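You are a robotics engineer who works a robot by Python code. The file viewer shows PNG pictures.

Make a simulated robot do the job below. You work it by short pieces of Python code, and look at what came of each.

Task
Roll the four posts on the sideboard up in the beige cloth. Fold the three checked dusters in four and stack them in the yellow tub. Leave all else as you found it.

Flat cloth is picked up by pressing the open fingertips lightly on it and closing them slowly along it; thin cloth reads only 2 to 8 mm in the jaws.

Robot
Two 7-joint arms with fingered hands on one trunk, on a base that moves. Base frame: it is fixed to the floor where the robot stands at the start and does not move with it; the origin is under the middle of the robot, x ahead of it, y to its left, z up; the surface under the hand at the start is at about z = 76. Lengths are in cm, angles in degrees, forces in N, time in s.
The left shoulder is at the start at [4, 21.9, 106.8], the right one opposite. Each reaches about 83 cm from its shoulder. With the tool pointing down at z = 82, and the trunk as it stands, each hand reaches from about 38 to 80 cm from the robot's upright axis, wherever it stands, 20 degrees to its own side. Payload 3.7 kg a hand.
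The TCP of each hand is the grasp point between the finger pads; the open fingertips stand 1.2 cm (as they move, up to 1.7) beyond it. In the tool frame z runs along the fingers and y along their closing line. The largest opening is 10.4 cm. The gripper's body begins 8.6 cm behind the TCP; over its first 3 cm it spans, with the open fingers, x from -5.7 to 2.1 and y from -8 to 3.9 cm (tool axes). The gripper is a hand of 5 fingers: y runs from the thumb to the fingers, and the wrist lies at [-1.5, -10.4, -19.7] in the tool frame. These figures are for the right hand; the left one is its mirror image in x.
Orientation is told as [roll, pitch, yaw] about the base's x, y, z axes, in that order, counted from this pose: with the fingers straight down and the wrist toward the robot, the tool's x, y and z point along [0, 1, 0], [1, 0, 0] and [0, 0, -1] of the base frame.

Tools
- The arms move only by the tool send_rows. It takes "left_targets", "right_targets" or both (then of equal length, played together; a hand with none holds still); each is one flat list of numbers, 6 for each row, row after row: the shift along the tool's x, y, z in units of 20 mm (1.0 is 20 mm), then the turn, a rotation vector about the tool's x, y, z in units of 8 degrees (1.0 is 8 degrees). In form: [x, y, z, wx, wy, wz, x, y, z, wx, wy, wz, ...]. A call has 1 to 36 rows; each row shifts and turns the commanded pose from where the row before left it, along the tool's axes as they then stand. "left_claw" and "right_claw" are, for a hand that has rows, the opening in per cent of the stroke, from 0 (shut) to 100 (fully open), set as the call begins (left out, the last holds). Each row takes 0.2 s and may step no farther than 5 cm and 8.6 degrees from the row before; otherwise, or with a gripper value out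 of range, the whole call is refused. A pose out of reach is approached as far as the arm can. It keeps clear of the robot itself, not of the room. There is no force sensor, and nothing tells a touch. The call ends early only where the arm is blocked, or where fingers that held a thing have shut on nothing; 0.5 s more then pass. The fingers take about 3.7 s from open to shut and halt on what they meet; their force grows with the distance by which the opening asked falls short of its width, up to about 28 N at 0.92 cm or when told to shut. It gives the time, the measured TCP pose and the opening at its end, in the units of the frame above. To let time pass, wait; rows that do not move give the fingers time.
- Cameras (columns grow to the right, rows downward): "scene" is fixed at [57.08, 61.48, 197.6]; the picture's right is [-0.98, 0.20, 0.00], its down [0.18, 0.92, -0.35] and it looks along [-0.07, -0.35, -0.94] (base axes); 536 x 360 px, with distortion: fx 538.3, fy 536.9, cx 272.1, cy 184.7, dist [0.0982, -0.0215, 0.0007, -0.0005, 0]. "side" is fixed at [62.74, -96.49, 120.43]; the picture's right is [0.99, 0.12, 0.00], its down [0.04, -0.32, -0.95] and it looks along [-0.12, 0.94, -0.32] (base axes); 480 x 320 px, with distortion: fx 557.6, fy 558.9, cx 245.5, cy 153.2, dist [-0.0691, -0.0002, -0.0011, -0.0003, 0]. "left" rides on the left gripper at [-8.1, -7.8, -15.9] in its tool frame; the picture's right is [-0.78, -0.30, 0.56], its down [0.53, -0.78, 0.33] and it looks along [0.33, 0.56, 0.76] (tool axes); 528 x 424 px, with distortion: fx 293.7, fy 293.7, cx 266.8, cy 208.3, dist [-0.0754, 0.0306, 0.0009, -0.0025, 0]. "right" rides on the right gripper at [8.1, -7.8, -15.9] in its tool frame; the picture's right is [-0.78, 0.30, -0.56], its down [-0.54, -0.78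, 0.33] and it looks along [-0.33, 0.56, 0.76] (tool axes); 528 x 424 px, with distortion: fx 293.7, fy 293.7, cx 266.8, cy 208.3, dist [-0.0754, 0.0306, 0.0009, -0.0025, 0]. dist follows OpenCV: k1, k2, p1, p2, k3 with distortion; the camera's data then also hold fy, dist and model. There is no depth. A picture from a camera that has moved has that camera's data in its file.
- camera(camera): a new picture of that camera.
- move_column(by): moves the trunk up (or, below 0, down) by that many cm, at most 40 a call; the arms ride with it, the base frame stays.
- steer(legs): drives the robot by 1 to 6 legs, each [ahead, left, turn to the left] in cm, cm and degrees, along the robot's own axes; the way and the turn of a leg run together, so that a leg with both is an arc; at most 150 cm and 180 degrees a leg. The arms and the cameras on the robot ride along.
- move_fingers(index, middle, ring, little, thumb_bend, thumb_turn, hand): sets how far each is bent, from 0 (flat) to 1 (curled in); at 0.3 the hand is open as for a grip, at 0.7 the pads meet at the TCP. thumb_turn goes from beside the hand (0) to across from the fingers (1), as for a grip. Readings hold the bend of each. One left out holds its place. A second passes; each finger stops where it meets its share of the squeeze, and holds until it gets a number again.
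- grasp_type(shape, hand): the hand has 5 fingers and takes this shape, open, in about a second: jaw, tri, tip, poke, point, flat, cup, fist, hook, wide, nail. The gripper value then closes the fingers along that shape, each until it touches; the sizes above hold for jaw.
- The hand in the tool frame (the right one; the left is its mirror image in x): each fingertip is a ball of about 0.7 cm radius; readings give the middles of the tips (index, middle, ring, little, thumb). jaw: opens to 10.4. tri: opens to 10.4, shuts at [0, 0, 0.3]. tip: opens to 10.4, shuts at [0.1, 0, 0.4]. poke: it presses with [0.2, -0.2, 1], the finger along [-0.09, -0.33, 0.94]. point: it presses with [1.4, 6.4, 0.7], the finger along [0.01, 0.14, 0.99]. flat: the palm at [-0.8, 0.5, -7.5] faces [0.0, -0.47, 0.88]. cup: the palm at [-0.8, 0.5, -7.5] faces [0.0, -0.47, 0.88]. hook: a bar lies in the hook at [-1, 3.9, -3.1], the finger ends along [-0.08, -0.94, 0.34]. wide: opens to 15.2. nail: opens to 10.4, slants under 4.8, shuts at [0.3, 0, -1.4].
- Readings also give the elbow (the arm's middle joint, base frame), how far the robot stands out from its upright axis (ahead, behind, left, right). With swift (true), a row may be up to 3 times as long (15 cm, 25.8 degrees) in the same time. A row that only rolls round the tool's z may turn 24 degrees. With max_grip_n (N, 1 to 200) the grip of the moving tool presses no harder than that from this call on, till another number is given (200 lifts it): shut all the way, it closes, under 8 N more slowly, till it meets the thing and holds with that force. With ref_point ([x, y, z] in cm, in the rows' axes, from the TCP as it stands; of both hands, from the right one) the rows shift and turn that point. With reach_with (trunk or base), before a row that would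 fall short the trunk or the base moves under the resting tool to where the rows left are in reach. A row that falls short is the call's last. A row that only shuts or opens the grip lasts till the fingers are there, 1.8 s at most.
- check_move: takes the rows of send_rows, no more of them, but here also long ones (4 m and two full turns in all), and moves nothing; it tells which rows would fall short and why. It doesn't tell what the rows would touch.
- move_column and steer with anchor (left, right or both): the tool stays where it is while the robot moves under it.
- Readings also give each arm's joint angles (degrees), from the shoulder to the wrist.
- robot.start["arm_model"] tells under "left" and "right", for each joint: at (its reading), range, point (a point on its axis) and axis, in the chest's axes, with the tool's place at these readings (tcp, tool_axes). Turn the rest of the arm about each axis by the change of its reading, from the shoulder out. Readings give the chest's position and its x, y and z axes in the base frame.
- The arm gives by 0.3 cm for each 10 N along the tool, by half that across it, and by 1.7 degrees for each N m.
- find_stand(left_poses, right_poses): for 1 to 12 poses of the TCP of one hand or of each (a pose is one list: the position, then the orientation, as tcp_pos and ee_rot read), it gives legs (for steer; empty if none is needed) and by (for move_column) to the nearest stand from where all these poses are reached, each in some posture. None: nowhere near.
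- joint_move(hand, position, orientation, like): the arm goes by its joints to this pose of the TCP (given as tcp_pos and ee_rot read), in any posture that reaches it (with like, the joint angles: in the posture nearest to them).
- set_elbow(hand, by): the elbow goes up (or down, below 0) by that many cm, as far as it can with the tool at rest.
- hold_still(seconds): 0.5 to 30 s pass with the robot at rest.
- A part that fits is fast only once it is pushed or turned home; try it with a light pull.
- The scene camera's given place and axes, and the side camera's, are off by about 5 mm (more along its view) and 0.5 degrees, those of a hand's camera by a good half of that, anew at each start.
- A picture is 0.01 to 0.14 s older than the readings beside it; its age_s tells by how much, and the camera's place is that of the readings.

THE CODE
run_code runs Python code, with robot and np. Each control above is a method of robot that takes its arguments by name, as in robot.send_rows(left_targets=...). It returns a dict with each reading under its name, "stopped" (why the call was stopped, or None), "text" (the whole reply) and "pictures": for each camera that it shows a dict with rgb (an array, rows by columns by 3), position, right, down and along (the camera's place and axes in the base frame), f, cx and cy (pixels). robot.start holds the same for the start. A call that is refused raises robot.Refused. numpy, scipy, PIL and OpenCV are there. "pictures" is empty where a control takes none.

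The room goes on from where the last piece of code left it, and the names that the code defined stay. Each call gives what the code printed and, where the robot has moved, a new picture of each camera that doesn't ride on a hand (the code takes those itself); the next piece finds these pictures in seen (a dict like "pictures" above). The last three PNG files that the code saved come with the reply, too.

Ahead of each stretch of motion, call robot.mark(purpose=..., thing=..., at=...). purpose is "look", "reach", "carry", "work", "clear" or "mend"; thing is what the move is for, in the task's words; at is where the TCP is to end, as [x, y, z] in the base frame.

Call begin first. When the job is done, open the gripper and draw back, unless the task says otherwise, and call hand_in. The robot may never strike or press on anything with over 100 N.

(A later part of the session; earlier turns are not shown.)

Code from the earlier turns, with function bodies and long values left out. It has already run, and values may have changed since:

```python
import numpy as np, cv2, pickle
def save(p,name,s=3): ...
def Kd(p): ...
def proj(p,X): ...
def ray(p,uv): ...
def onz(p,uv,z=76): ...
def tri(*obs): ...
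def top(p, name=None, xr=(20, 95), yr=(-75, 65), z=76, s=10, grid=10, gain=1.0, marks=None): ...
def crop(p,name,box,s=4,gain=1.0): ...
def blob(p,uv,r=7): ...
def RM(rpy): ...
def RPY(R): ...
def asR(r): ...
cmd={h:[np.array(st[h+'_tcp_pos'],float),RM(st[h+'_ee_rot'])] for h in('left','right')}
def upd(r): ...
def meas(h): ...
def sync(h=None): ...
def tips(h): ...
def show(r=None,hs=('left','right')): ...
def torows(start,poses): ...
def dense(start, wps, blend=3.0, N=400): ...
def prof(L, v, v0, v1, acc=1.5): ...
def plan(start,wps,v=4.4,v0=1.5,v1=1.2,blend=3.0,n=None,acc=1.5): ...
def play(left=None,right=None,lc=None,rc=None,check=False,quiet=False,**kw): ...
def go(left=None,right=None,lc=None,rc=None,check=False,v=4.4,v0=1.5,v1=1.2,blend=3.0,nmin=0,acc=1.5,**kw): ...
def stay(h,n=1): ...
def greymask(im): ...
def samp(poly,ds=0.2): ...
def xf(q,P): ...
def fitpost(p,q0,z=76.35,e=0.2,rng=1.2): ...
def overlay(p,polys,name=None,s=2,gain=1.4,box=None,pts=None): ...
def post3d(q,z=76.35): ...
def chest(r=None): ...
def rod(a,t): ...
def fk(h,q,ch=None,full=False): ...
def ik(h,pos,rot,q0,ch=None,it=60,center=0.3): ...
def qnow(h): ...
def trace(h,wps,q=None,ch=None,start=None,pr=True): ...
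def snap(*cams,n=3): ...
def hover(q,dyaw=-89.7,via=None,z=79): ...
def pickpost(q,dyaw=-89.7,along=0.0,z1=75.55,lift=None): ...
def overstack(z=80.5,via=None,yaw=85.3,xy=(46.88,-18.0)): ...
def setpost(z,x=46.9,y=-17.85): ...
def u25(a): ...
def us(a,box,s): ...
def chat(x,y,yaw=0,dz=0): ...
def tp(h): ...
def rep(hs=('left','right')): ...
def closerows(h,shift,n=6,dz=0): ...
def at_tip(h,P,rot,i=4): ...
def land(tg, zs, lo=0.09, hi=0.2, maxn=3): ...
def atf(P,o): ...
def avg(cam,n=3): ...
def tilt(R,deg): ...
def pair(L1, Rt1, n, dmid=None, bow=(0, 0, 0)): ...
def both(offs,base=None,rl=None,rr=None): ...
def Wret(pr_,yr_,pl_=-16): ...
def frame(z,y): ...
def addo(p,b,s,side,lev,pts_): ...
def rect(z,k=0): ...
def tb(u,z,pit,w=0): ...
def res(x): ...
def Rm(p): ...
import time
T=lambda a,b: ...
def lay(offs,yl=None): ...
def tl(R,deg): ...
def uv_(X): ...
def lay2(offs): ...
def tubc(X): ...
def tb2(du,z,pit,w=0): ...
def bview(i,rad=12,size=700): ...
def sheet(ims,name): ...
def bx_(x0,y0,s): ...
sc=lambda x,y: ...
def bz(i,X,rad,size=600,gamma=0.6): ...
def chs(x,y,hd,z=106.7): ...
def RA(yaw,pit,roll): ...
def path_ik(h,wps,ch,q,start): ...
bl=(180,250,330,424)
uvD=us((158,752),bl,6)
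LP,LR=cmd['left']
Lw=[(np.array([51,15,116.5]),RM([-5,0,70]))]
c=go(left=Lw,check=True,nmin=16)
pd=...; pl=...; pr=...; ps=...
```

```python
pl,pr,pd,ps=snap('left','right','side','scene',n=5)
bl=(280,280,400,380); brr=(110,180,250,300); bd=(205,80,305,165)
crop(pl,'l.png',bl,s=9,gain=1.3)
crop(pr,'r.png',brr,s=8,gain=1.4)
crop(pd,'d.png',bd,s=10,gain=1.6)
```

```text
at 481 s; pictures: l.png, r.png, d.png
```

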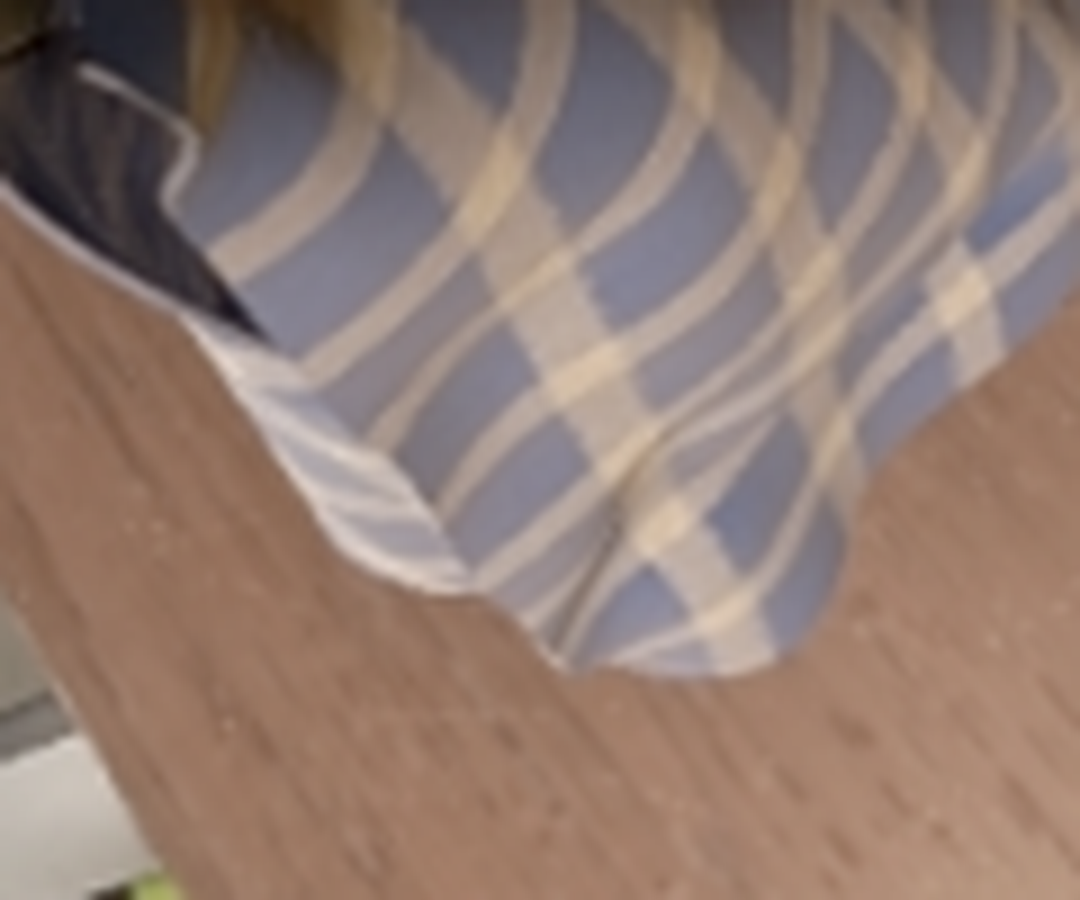

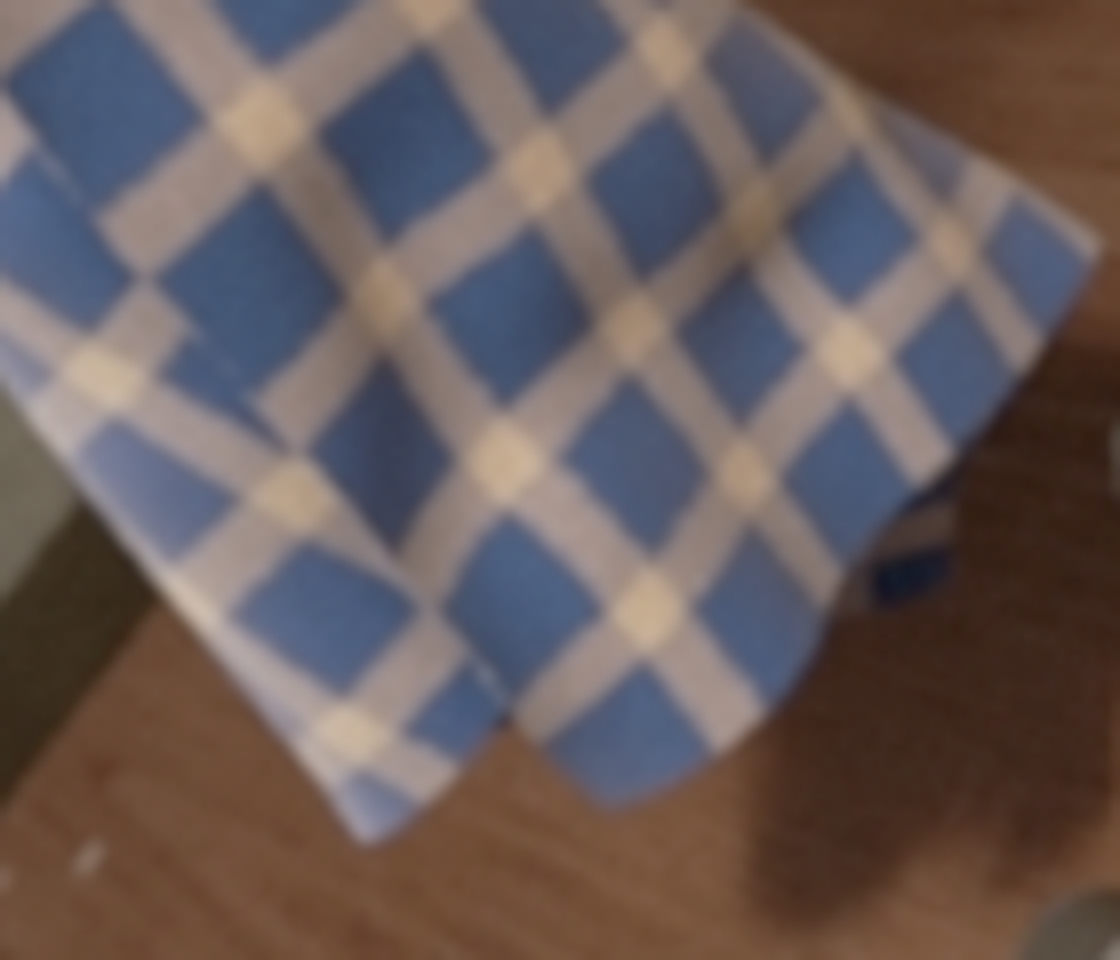

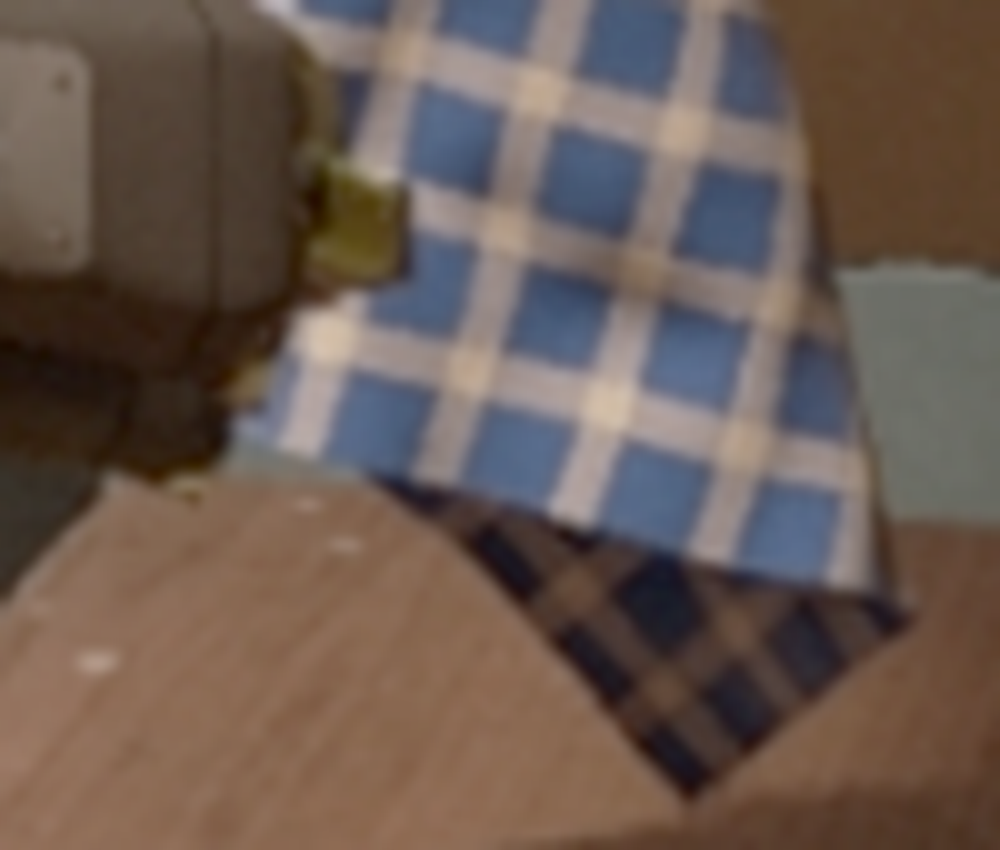

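```python
L_=lambda a:(pl,us(a,bl,9)); R_=lambda a:(pr,us(a,brr,8)); D_=lambda a:(pd,us(a,bd,10))
obs={'c11':[L_((735,612)),R_((648,608)),D_((328,342))],'c21':[L_((665,522)),R_((505,460))],'c12':[L_((835,440)),R_((745,472)),D_((468,370))],
'c13':[L_((962,295)),R_((848,350)),D_((610,405))],'D':[L_((575,668)),R_((610,808))],'D2':[L_((600,668)),R_((610,808))],'Ds':[R_((610,808)),D_((235,430))],'bot1':[L_((750,668)),R_((740,730)),D_((303,450))],
'e1':[L_((600,665)),R_((530,735))],'e2':[L_((560,660)),R_((415,575))],'e3':[L_((535,620)),R_((278,425))],'Bl':[L_((400,585)),R_((368,845))]}
DP={}
for k,o in obs.items():
    X,e=tri(*o); DP[k]=X; print(k,X,e)
print('tail',tri(D_((692,800)),R_((880,605))))
for k in ('c11','c12','c13'): print(k,tri(*obs[k][1:]))
```

```text
c11 [47.9  10.64 91.98] [0.28, 0.47, 0.27]
c21 [48.6  11.66 94.8 ] [0.36, 0.36]
c12 [50.61 11.31 91.33] [0.38, 0.54, 0.25]
c13 [53.41 11.53 90.68] [0.43, 0.55, 0.22]
D [45.52 11.88 89.95] [0.57, 0.57]
D2 [45.65 11.71 89.98] [0.39, 0.39]
Ds [45.8  11.24 89.97] [0.2, 0.2]
bot1 [47.28 10.26 89.77] [0.39, 0.48, 0.11]
e1 [45.92 11.52 91.94] [0.21, 0.21]
e2 [46.43 11.32 95.19] [0.41, 0.41]
e3 [47.   11.44 97.97] [0.26, 0.26]
Bl [44.04 14.48 91.17] [0.02, 0.02]
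tail (array([54.63, 20.43, 79.32]), [0.34, 0.34])
c11 (array([47.95,  9.73, 92.33]), [0.25, 0.25])
c12 (array([50.67, 10.33, 91.7 ]), [0.26, 0.26])
c13 (array([53.47, 10.69, 90.99]), [0.26, 0.26])
at 481 s; pictures: none, as the robot has not moved
```

```python
for a in [(340,550),(400,585),(470,595)]: print('B',[onz(pl,us(a,bl,9),z).round(1) for z in (91.2,93)])
GD=np.array([47.3,10.8,91.6])
import io,contextlib
for yaw,rl in [(-72,68),(-80,65),(-72,55),(-85,55),(-60,75)]:
    R_g=RM([rl,0,yaw]); pre=GD+[-5,0.6,0]
    Rw=[(np.array([40,3,94.]),RM([rl,0,yaw*0.6])),(pre,R_g),(GD,R_g)]
    with contextlib.redirect_stdout(io.StringIO()):
        c=go(right=Rw,check=True)
    print(yaw,rl,c['text'].split('\n')[0][:300])
```

```text
B [array([43.7, 15.5, 91.2]), array([44.1, 15. , 93. ])]
B [array([44. , 14.5, 91.2]), array([44.5, 14.1, 93. ])]
B [array([44.8, 13.7, 91.2]), array([45.2, 13.3, 93. ])]
-72 68 every row is in reach
-80 65 right hand would fall short: row 13 (row 13: the arm would meet the robot's body; short by 1.5 cm and 4.0 degrees; the last pose is in reach with the trunk moved by 5.0 cm; with reach_with the robot looks for a place from which the rows are in reach)
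-72 55 right hand would fall short: row 12 (row 12: the arm would meet the robot's body; short by 1.9 cm and 4.0 degrees; another posture of the arm reaches the last pose; with reach_with the robot looks for a place from which the rows are in reach)
-85 55 right hand would fall short: row 12, 13, 14 (row 12: the arm would meet the robot's body; short by 1.2 cm and 5.0 degrees; another posture of the arm reaches the last pose; with reach_with the robot looks for a place from which the rows are in reach)
-60 75 every row is in reach
at 481 s; pictures: scene, side
```

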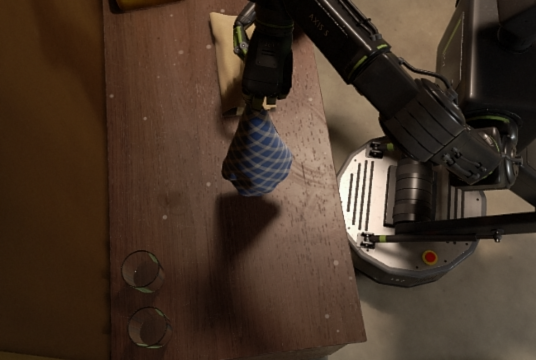

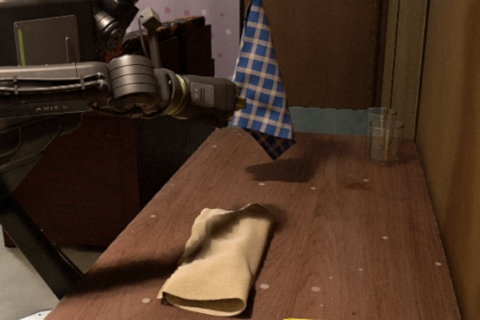

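```python
sh=np.array([3.0,-0.8,0.0])
LP,LR=cmd['left']
R_g=RM([70,0,-73]); G=GD+sh; pre=G+[-4.8,0,-0.3]
Rw=[(np.array([42.5,2,94.]),RM([68,0,-42])),(pre,R_g)]
Lw=[(LP+sh,LR)]
c=go(left=Lw,right=Rw+[(G,R_g)],check=True)
trace('right',Rw)
```

```text
every row is in reach
left fingertips at the last pose, as now bent (base frame): [[54.9, 13.8, 116.2], [53.1, 14.2, 116.2], [50.9, 14.7, 122.9], [49.7, 15.0, 123.2], [53.8, 13.4, 116.1]]
right fingertips at the last pose, as now bent (base frame): [[51.5, 8.1, 92.2], [50.9, 7.8, 90.6], [44.3, 8.8, 91.1], [43.3, 8.6, 90.3], [49.8, 12.2, 91.5]]
right [42.5  2.  94. ] [ 68.  -0. -42.] q [  84.   33. -102.  138.  163.   76.  -12.] err 10.7 elb [ 17. -34. 103.] wr [ 21.  -5. 100.]
right [45.5 10.  91.3] [ 70.   0. -73.] q [ 14. -18. -61. 111. 122.  85. -59.] err 0.0 elb [ 8. -2. 78.] wr [24. 14. 97.]
at 481 s; pictures: scene, side
```

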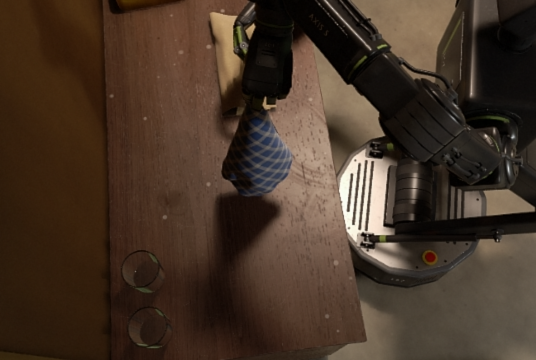

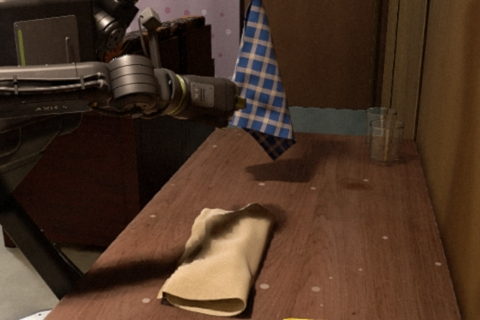

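```python
dl=18
u_=np.array([np.cos(np.radians(dl)),-np.sin(np.radians(dl)),0]); v_=np.array([np.sin(np.radians(dl)),np.cos(np.radians(dl)),0])
PL=np.array([52.,32.5,105.5]); PR=PL-23.5*v_
A_r=plan(tuple(cmd['right']),Rw+[(G,R_g)]); A_l=plan(tuple(cmd['left']),Lw,n=len(A_r))
sv=(cmd['left'],cmd['right'])
cmd['left']=list(A_l[-1]); cmd['right']=list(A_r[-1])
Lp,Rp_=pair((PL,RM([-45,0,-dl])),(PR,RM([5,0,-dl])),20,dmid=21,bow=(0,0,0))
cmd['left'],cmd['right']=sv
print(len(A_r),len(Lp))
c=play(list(A_l)+list(Lp),list(A_r)+list(Rp_),check=True)
```

```text
14 20
every row is in reach
left fingertips at the last pose, as now bent (base frame): [[51.8, 31.5, 105.9], [51.9, 32.9, 104.7], [53.6, 38.6, 108.5], [53.8, 39.8, 107.9], [51.2, 32.3, 105.3]]
right fingertips at the last pose, as now bent (base frame): [[46.9, 10.2, 105.1], [46.5, 8.6, 105.0], [43.1, 7.4, 110.7], [42.6, 6.4, 111.3], [42.5, 10.8, 105.2]]
at 481 s; pictures: scene, side
```

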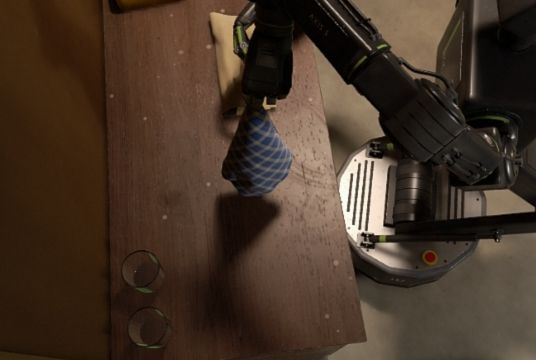

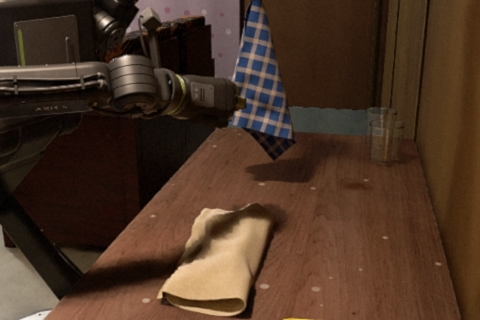

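```python
robot.mark(purpose='reach',thing='blue checked duster, second corner',at=[float(x) for x in G.round(1)])
r=go(left=Lw,right=Rw,nmin=15)
time.sleep(2.5)
pl,pr,pd=snap('left','right','side',n=3)
bl=(270,270,410,410); brr=(170,180,330,340)
crop(pl,'l.png',bl,s=7,gain=1.3)
crop(pr,'r.png',brr,s=6,gain=1.4)
crop(pd,'d.png',(200,80,320,170),s=8,gain=1.6)
t=tips('right'); print(t.round(1)); print([proj(pl,x).round(1) for x in t[[0,1,4]]],[proj(pd,x).round(1) for x in t[[0,1,4]]])
```

```text
t 485.7 stopped None base [0.6, 12.3, -20.6] chest z 106.69
  left [53.97, 14.15, 116.55] [-5.2, 0.0, 70.1] gap 0.0 err [-0.03 -0.05  0.05] q [144.6, 13.1, -126.9, 68.6, 111.0, -114.8, 123.3] elb [31.89, 30.11, 131.49]
  right [45.44, 9.98, 91.3] [69.9, -0.1, -73.0] gap 2.69 err [-0.06 -0.02  0.  ] q [47.6, -6.2, -81.9, 111.6, -29.8, -112.1, 147.3] elb [20.4, -12.71, 85.8]
[[46.7  8.2 91.9]
 [46.2  8.  90.4]
 [39.5  8.9 90.8]
 [38.4  8.7 90. ]
 [45.  12.4 91.2]]
[array([350.4, 382.4]), array([351.8, 385.2]), array([320.9, 362.8])] [array([230.8, 116.8]), array([228.2, 124.5]), array([225.9, 114.7])]
at 487 s; pictures: scene, side, l.png, r.png, d.png
```

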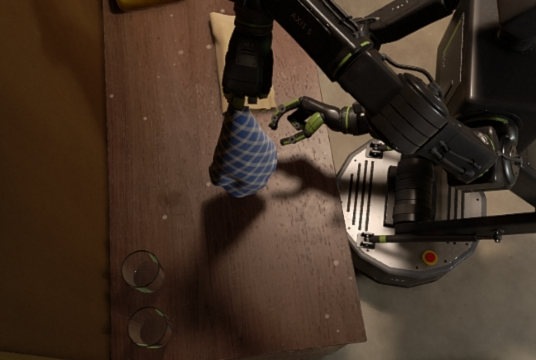

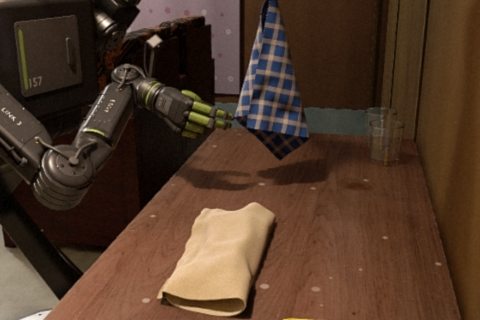

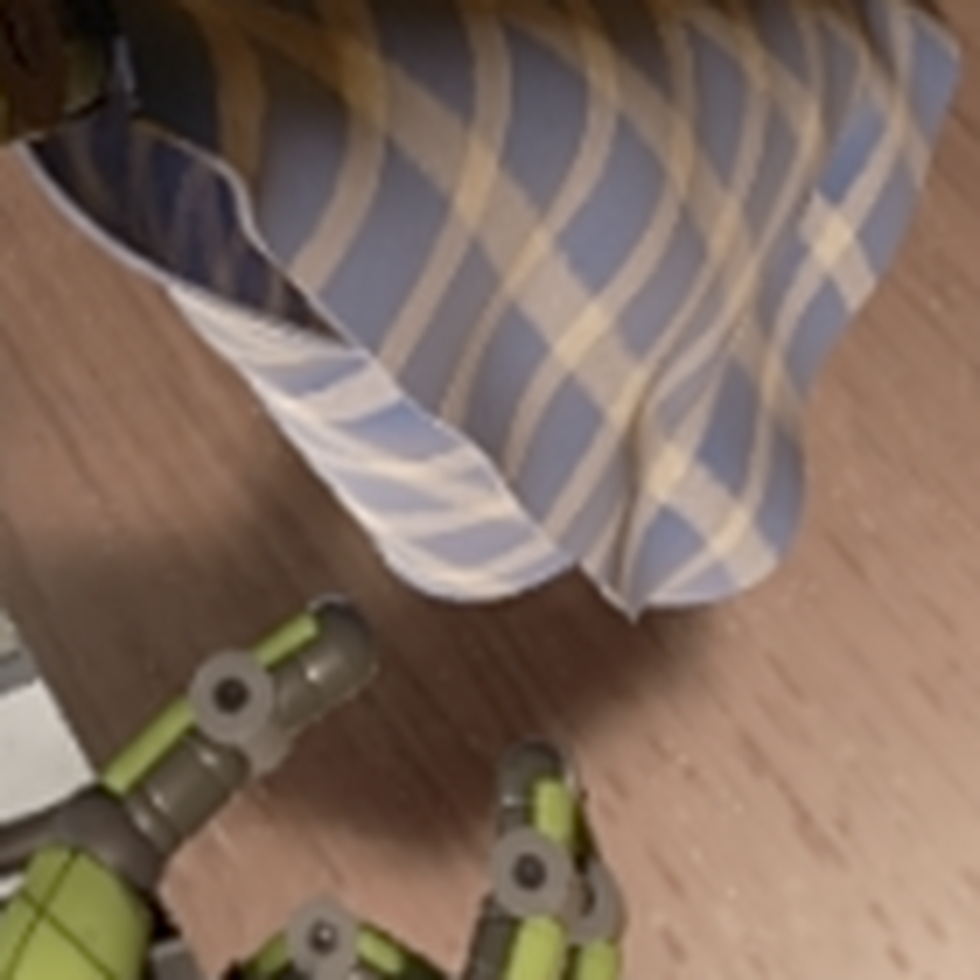

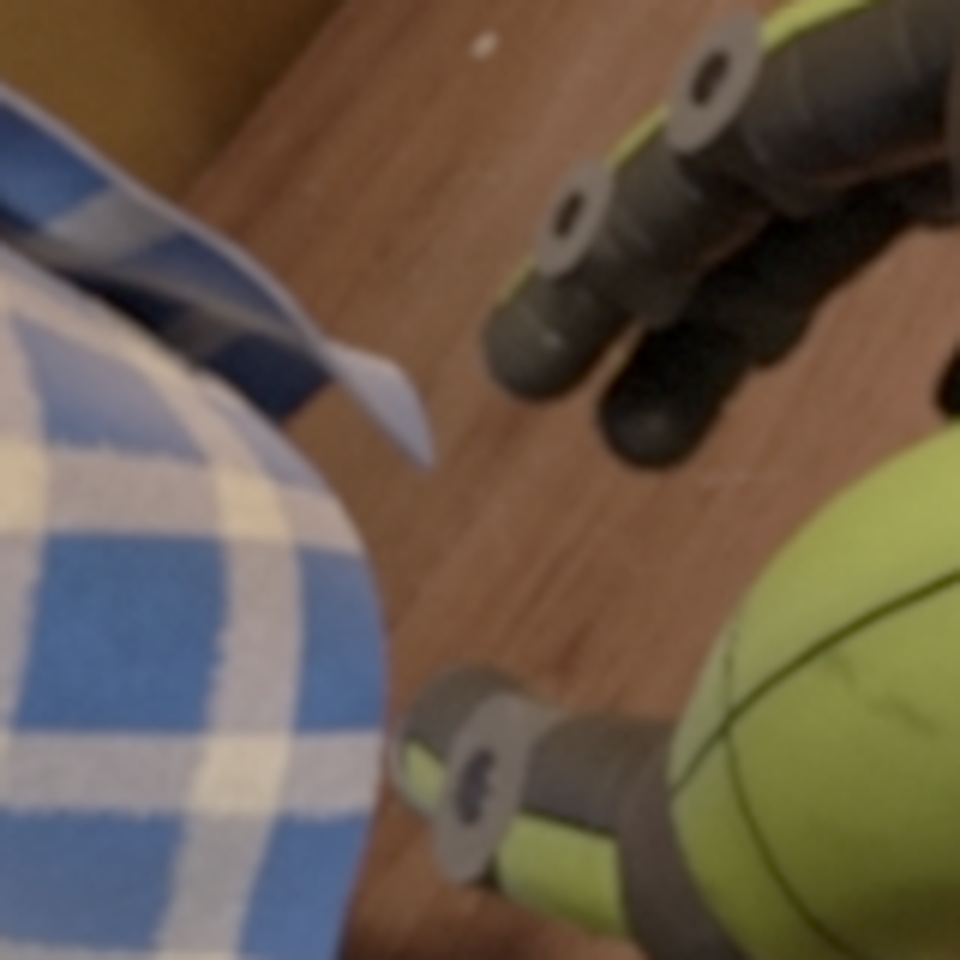

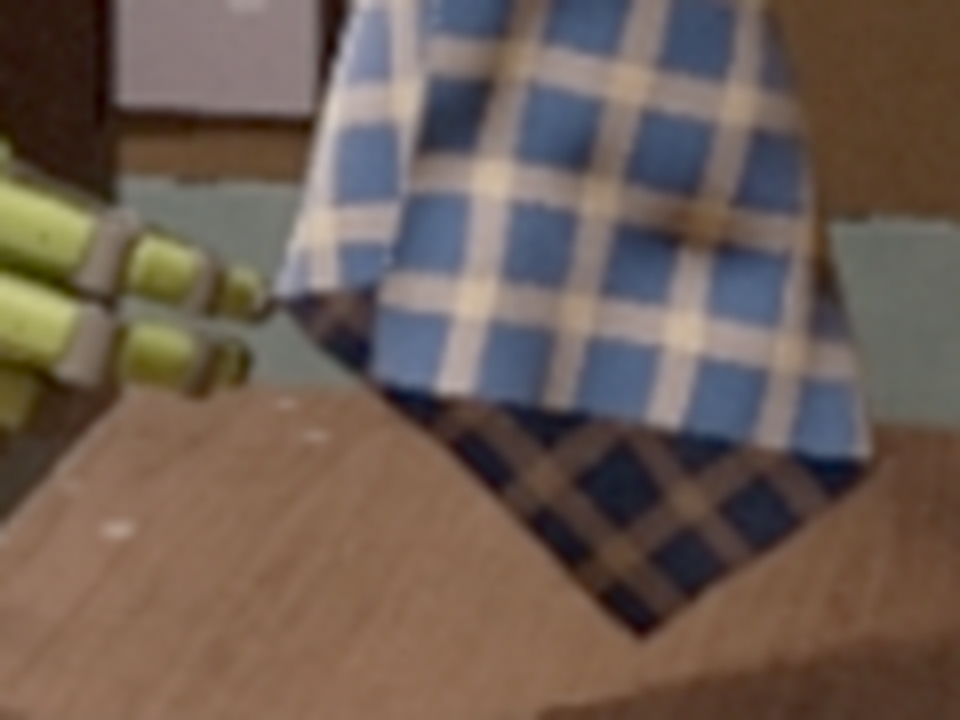

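```python
bd=(200,80,320,170)
L_=lambda a:(pl,us(a,bl,7)+[3.6,2.0]); R_=lambda a:(pr,us(a,brr,6)); D_=lambda a:(pd,us(a,bd,8))
Rp,Rr=cmd['right']
for k,o in {'D':[R_((432,470)),D_((370,380))],'e1':[R_((325,350)),D_((378,290))],'e2':[R_((140,200)),D_((405,175))],'bulge':[R_((390,368)),D_((455,392))],
  'c11':[L_((730,540)),D_((478,297))],'c12':[L_((778,385)),D_((585,312))],'e2l':[L_((632,612)),D_((405,175))],'Bc':[R_((245,505)),D_((322,228))],'Bbot':[R_((358,545)),D_((328,290))]}.items():
    X,e=tri(*o); print(k,X,e,((X-Rp)@Rr).round(2))
print(Rr.T.round(2))
```

```text
D [49.59  9.37 89.66] [0.13, 0.13] [-0.27  1.8   4.06]
e1 [49.8   9.11 92.04] [0.11, 0.11] [2.01 2.11 3.37]
e2 [50.46  9.11 94.98] [0.13, 0.13] [4.99 2.3  2.95]
bulge [51.78  8.16 89.71] [0.03, 0.03] [0.38 3.6  5.68]
c11 [52.15  8.67 91.98] [0.11, 0.11] [2.68 3.22 5.38]
c12 [54.66  9.93 91.34] [0.13, 0.13] [3.03 2.75 8.2 ]
e2l [50.44  8.64 94.98] [0.01, 0.01] [4.94 2.74 2.81]
Bc [48.06 11.51 92.92] [0.07, 0.07] [ 2.51 -0.7   2.16]
Bbot [48.19 11.08 91.33] [0.06, 0.06] [ 1.02 -0.25  2.7 ]
[[ 0.33  0.1   0.94]
 [ 0.29 -0.96  0.  ]
 [ 0.9   0.27 -0.34]]
at 487 s; pictures: none, as the robot has not moved
```

```python
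G=np.array([51.7,8.0,91.5])
r=go(right=[(np.array([46.8,8.1,91.3]),Rr),(G,Rr)],v=1.6,v0=0.9,v1=0.7,blend=1.0)
pl,pr,pd=snap('left','right','side',n=2)
crop(pl,'l.png',(300,290,420,410),s=7,gain=1.3)
crop(pr,'r.png',brr,s=6,gain=1.5)
crop(pd,'d.png',(220,90,300,150),s=10,gain=1.6)
```

```text
t 488.8 stopped None base [0.6, 12.3, -20.6] chest z 106.72
  right [51.65, 8.0, 91.51] [69.9, -0.1, -72.9] gap 2.69 err [-0.05 -0.    0.01] q [56.3, -3.6, -80.7, 102.9, -19.1, -103.8, 153.8] elb [22.8, -15.09, 89.49]
at 490 s; pictures: scene, side, l.png, r.png, d.png
```

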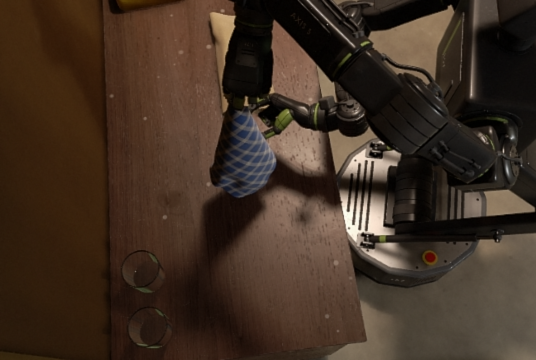

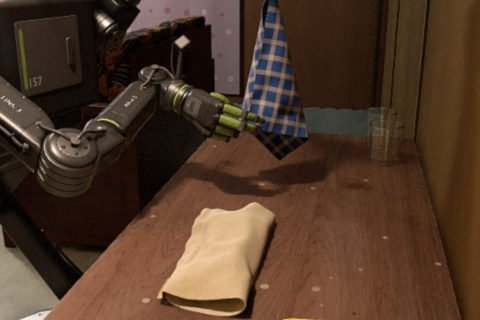

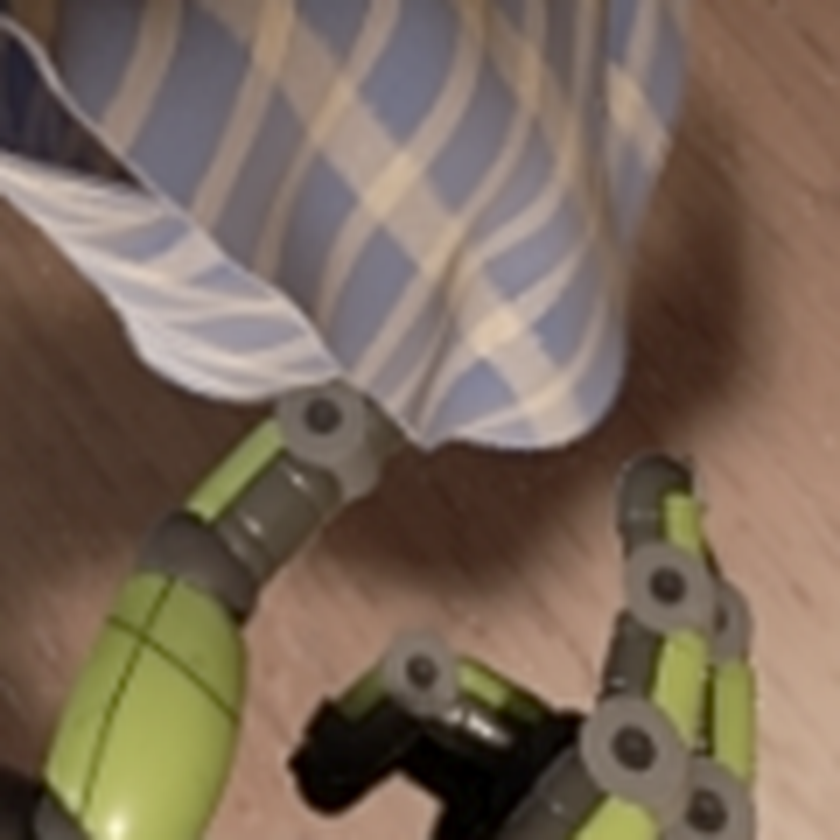

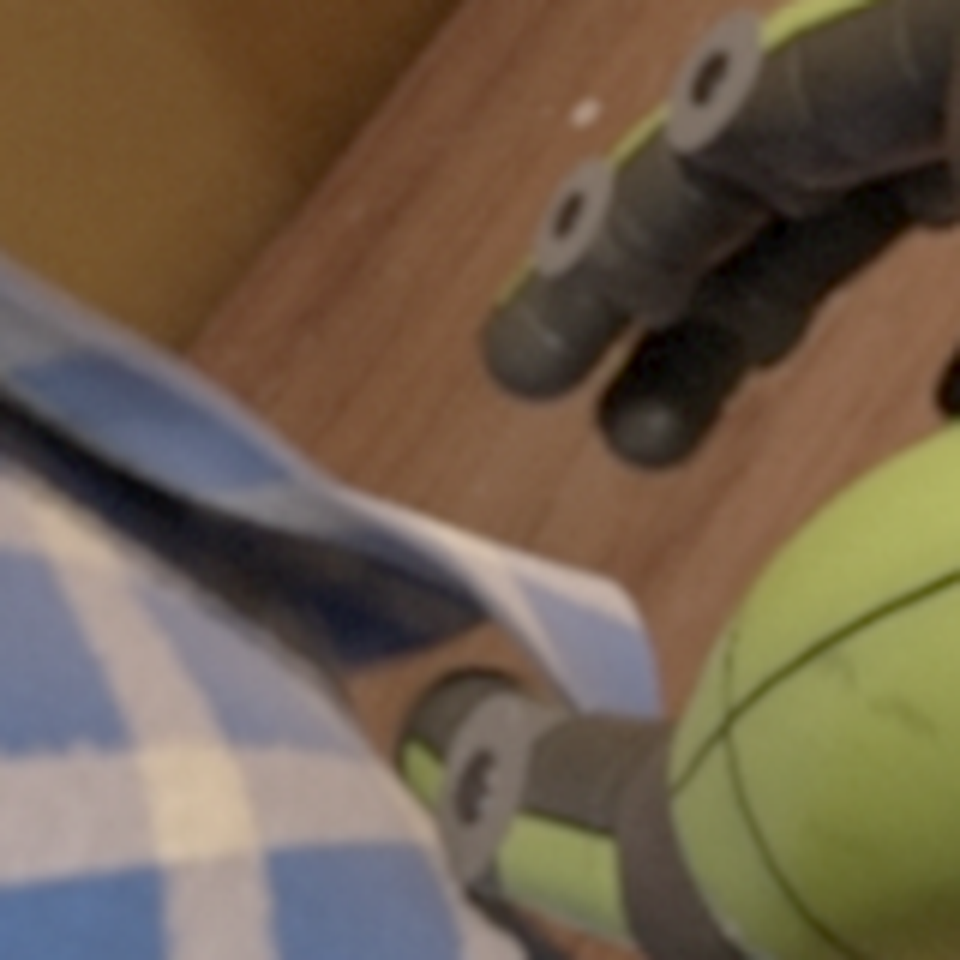

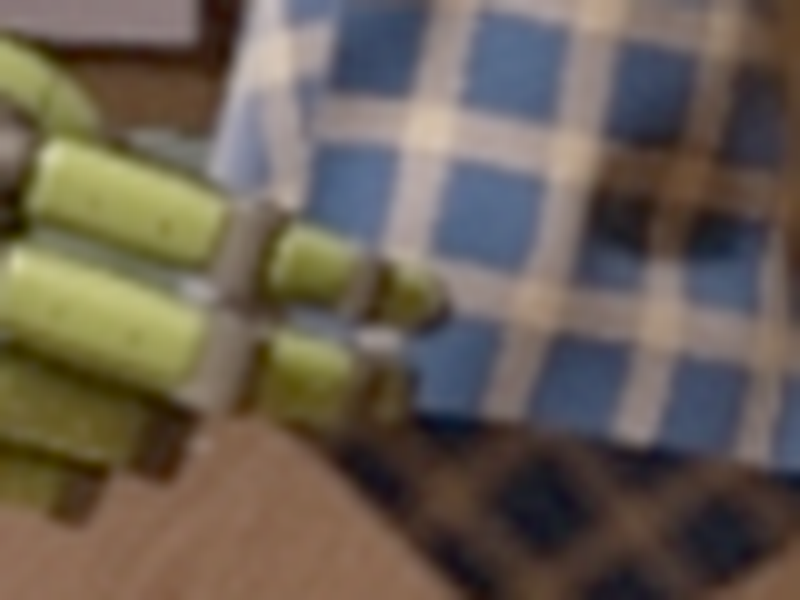

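```python
rows=[(G+np.array([-0.05,0.35,0.05])*min(1,(i+1)/4),Rr) for i in range(8)]
r=play(None,rows,rc=0,max_grip_n=9)
rep(('right',))
pl,pr,pd=snap('left','right','side',n=2)
crop(pl,'l.png',(300,290,420,410),s=7,gain=1.3)
crop(pr,'r.png',brr,s=6,gain=1.5)
PL=np.array([52.,32.5,105.5]); PR=PL-23.0*v_
Lp,Rp_=pair((PL,RM([-45,0,-dl])),(PR,RM([5,0,-dl])),21,dmid=21.5,bow=(0,0,0))
for a,b in list(zip(Lp,Rp_))[::3]+[(Lp[-1],Rp_[-1])]:
    print(a[0].round(1),RPY(a[1]).round(0),b[0].round(1),RPY(b[1]).round(0),round(np.linalg.norm(a[0]-b[0]),1))
c=play(Lp,Rp_,check=True)
```

```text
t 494.2 stopped None base [0.6, 12.3, -20.6] chest z 106.72
  right [51.65, 8.28, 91.51] [69.9, -0.1, -72.9] gap 0.0 err [-0.   -0.07 -0.04] q [56.2, -4.1, -80.8, 102.5, -19.3, -103.9, 153.7] elb [22.91, -14.81, 89.49]
    right tips [[0.95, 0.07, 0.41], [-0.83, 0.08, 0.42], [0.0, -0.9, 0.44]] world z [92.26 90.59 91.36]
[ 54.   14.5 116.4] [-5.  0. 69.] [51.5  8.3 91.7] [ 69.  -0. -72.] 25.6
[ 54.   16.7 115.5] [-9.  3. 61.] [50.7  8.  92.9] [ 63.  -3. -68.] 24.5
[ 53.8  20.1 113.9] [-15.   6.  47.] [49.5  7.9 95. ] [ 53.  -6. -59.] 22.9
[ 53.4  23.8 111.7] [-23.   8.  29.] [48.1  8.3 97.7] [ 40.  -8. -48.] 21.6
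[ 53.   27.4 109.5] [-32.   7.  11.] [ 46.8   9.  100.5] [ 26.  -7. -36.] 21.4
[ 52.5  30.2 107.5] [-40.   4.  -5.] [ 45.7   9.7 103. ] [ 15.  -4. -26.] 22.1
[ 52.1  32.  106. ] [-44.   1. -15.] [ 45.1  10.4 104.9] [  7.  -1. -20.] 22.8
[ 52.   32.5 105.5] [-45.   0. -18.] [ 44.9  10.6 105.5] [  5.   0. -18.] 23.0
every row is in reach
left fingertips at the last pose, as now bent (base frame): [[51.8, 31.5, 106.0], [51.9, 32.9, 104.8], [53.6, 38.7, 108.5], [53.8, 39.8, 108.0], [51.3, 32.4, 105.3]]
right fingertips at the last pose, as now bent (base frame): [[45.2, 11.5, 105.2], [44.7, 9.8, 105.0], [43.5, 7.8, 111.8], [42.9, 6.7, 112.2], [44.0, 10.9, 105.1]]
at 494 s; pictures: scene, side, l.png, r.png
```

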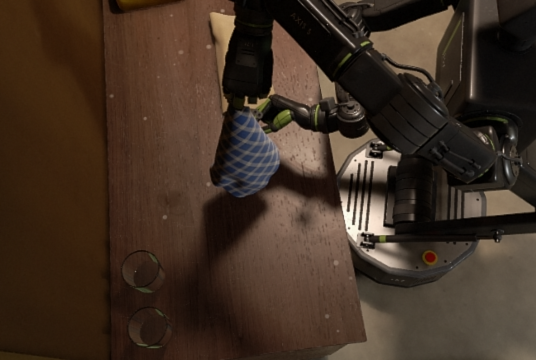

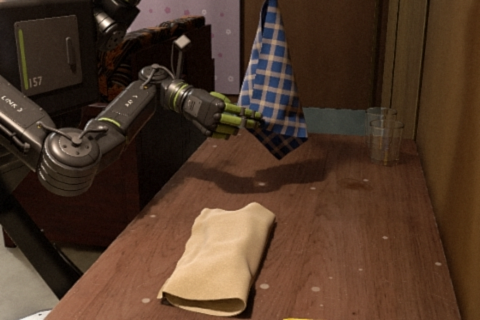

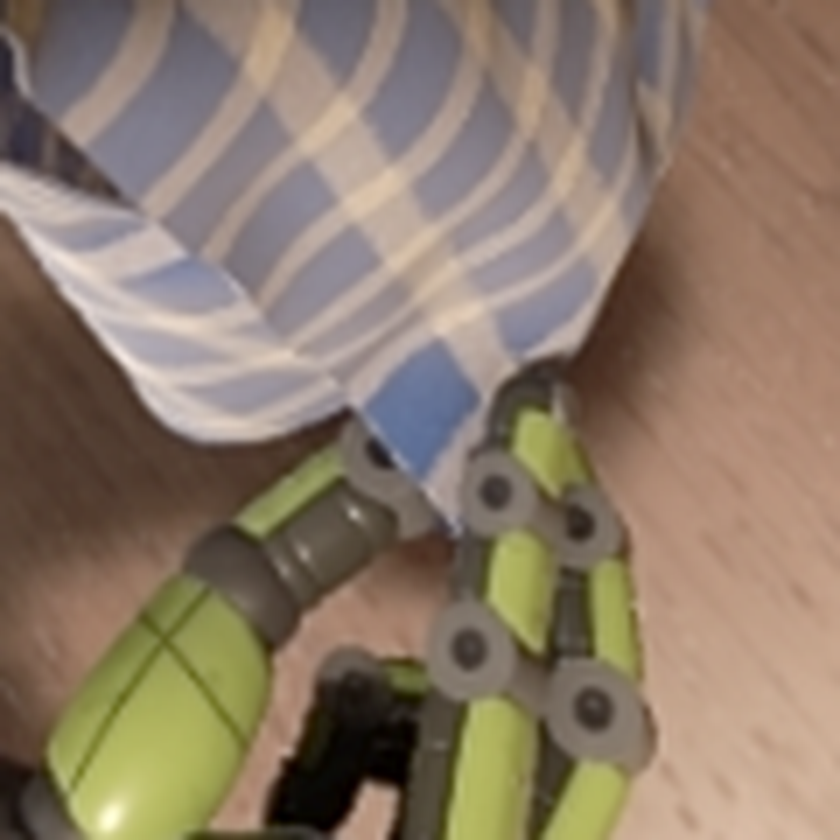

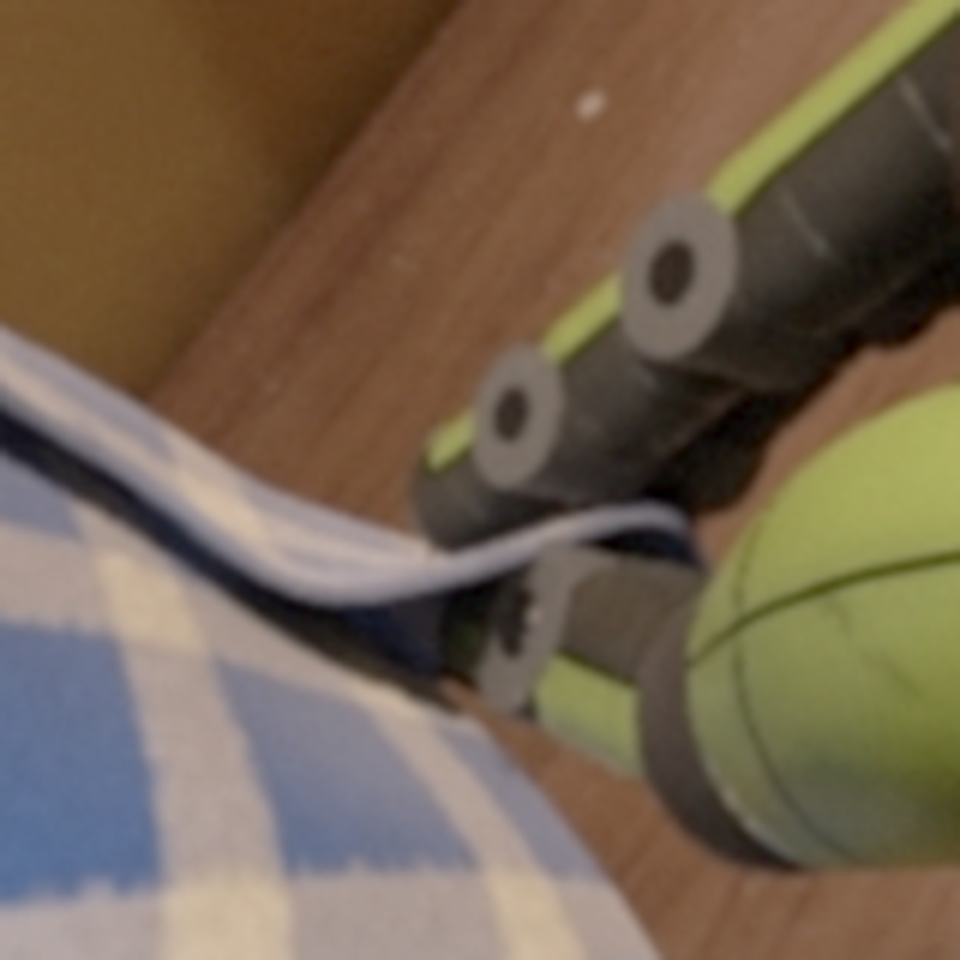

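```python
PL=np.array([51.,34.,105.7]); PR=PL-25.0*v_+[0,0,0.3]
Lp,Rp_=pair((PL,RM([-45,0,-dl])),(PR,RM([5,0,-dl])),21,dmid=23.5,bow=(0,0,0))
c=play(Lp,Rp_,check=True)
if 'short' not in c['text']:
    robot.mark(purpose='work',thing='blue checked duster, spread it',at=[float(x) for x in PR.round(1)])
    r=play(Lp,Rp_)
    time.sleep(1.5)
    pl,pr,pd,ps=snap('left','right','side','scene',n=2)
    crop(pl,'l.png',(0,0,528,424),s=2,gain=1.1)
    crop(pr,'r.png',(0,0,528,424),s=2,gain=1.4)
    bd=(150,0,350,200); crop(pd,'d.png',bd,s=5,gain=1.5)
```

```text
every row is in reach
left fingertips at the last pose, as now bent (base frame): [[50.8, 33.0, 106.2], [50.9, 34.4, 105.0], [52.6, 40.1, 108.7], [52.8, 41.3, 108.2], [50.2, 33.8, 105.5]]
right fingertips at the last pose, as now bent (base frame): [[43.6, 11.1, 105.7], [43.1, 9.4, 105.5], [41.9, 7.4, 112.3], [41.3, 6.3, 112.7], [42.4, 10.5, 105.6]]
t 499.0 stopped None base [0.6, 12.3, -20.6] chest z 106.73
  left [50.96, 33.9, 105.81] [-44.9, -0.2, -17.8] gap 0.0 err [-0.04 -0.1   0.11] q [144.3, 98.3, -114.3, 104.6, 118.3, -71.5, 29.6] elb [22.3, 61.49, 104.08]
  right [43.24, 10.25, 105.96] [4.9, -0.2, -18.2] gap 0.0 err [-0.03  0.03 -0.04] q [113.6, -0.5, -77.7, 93.8, 76.8, -97.5, 92.5] elb [24.48, -17.6, 119.89]
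at 499 s; pictures: scene, side, l.png, r.png, d.png
```

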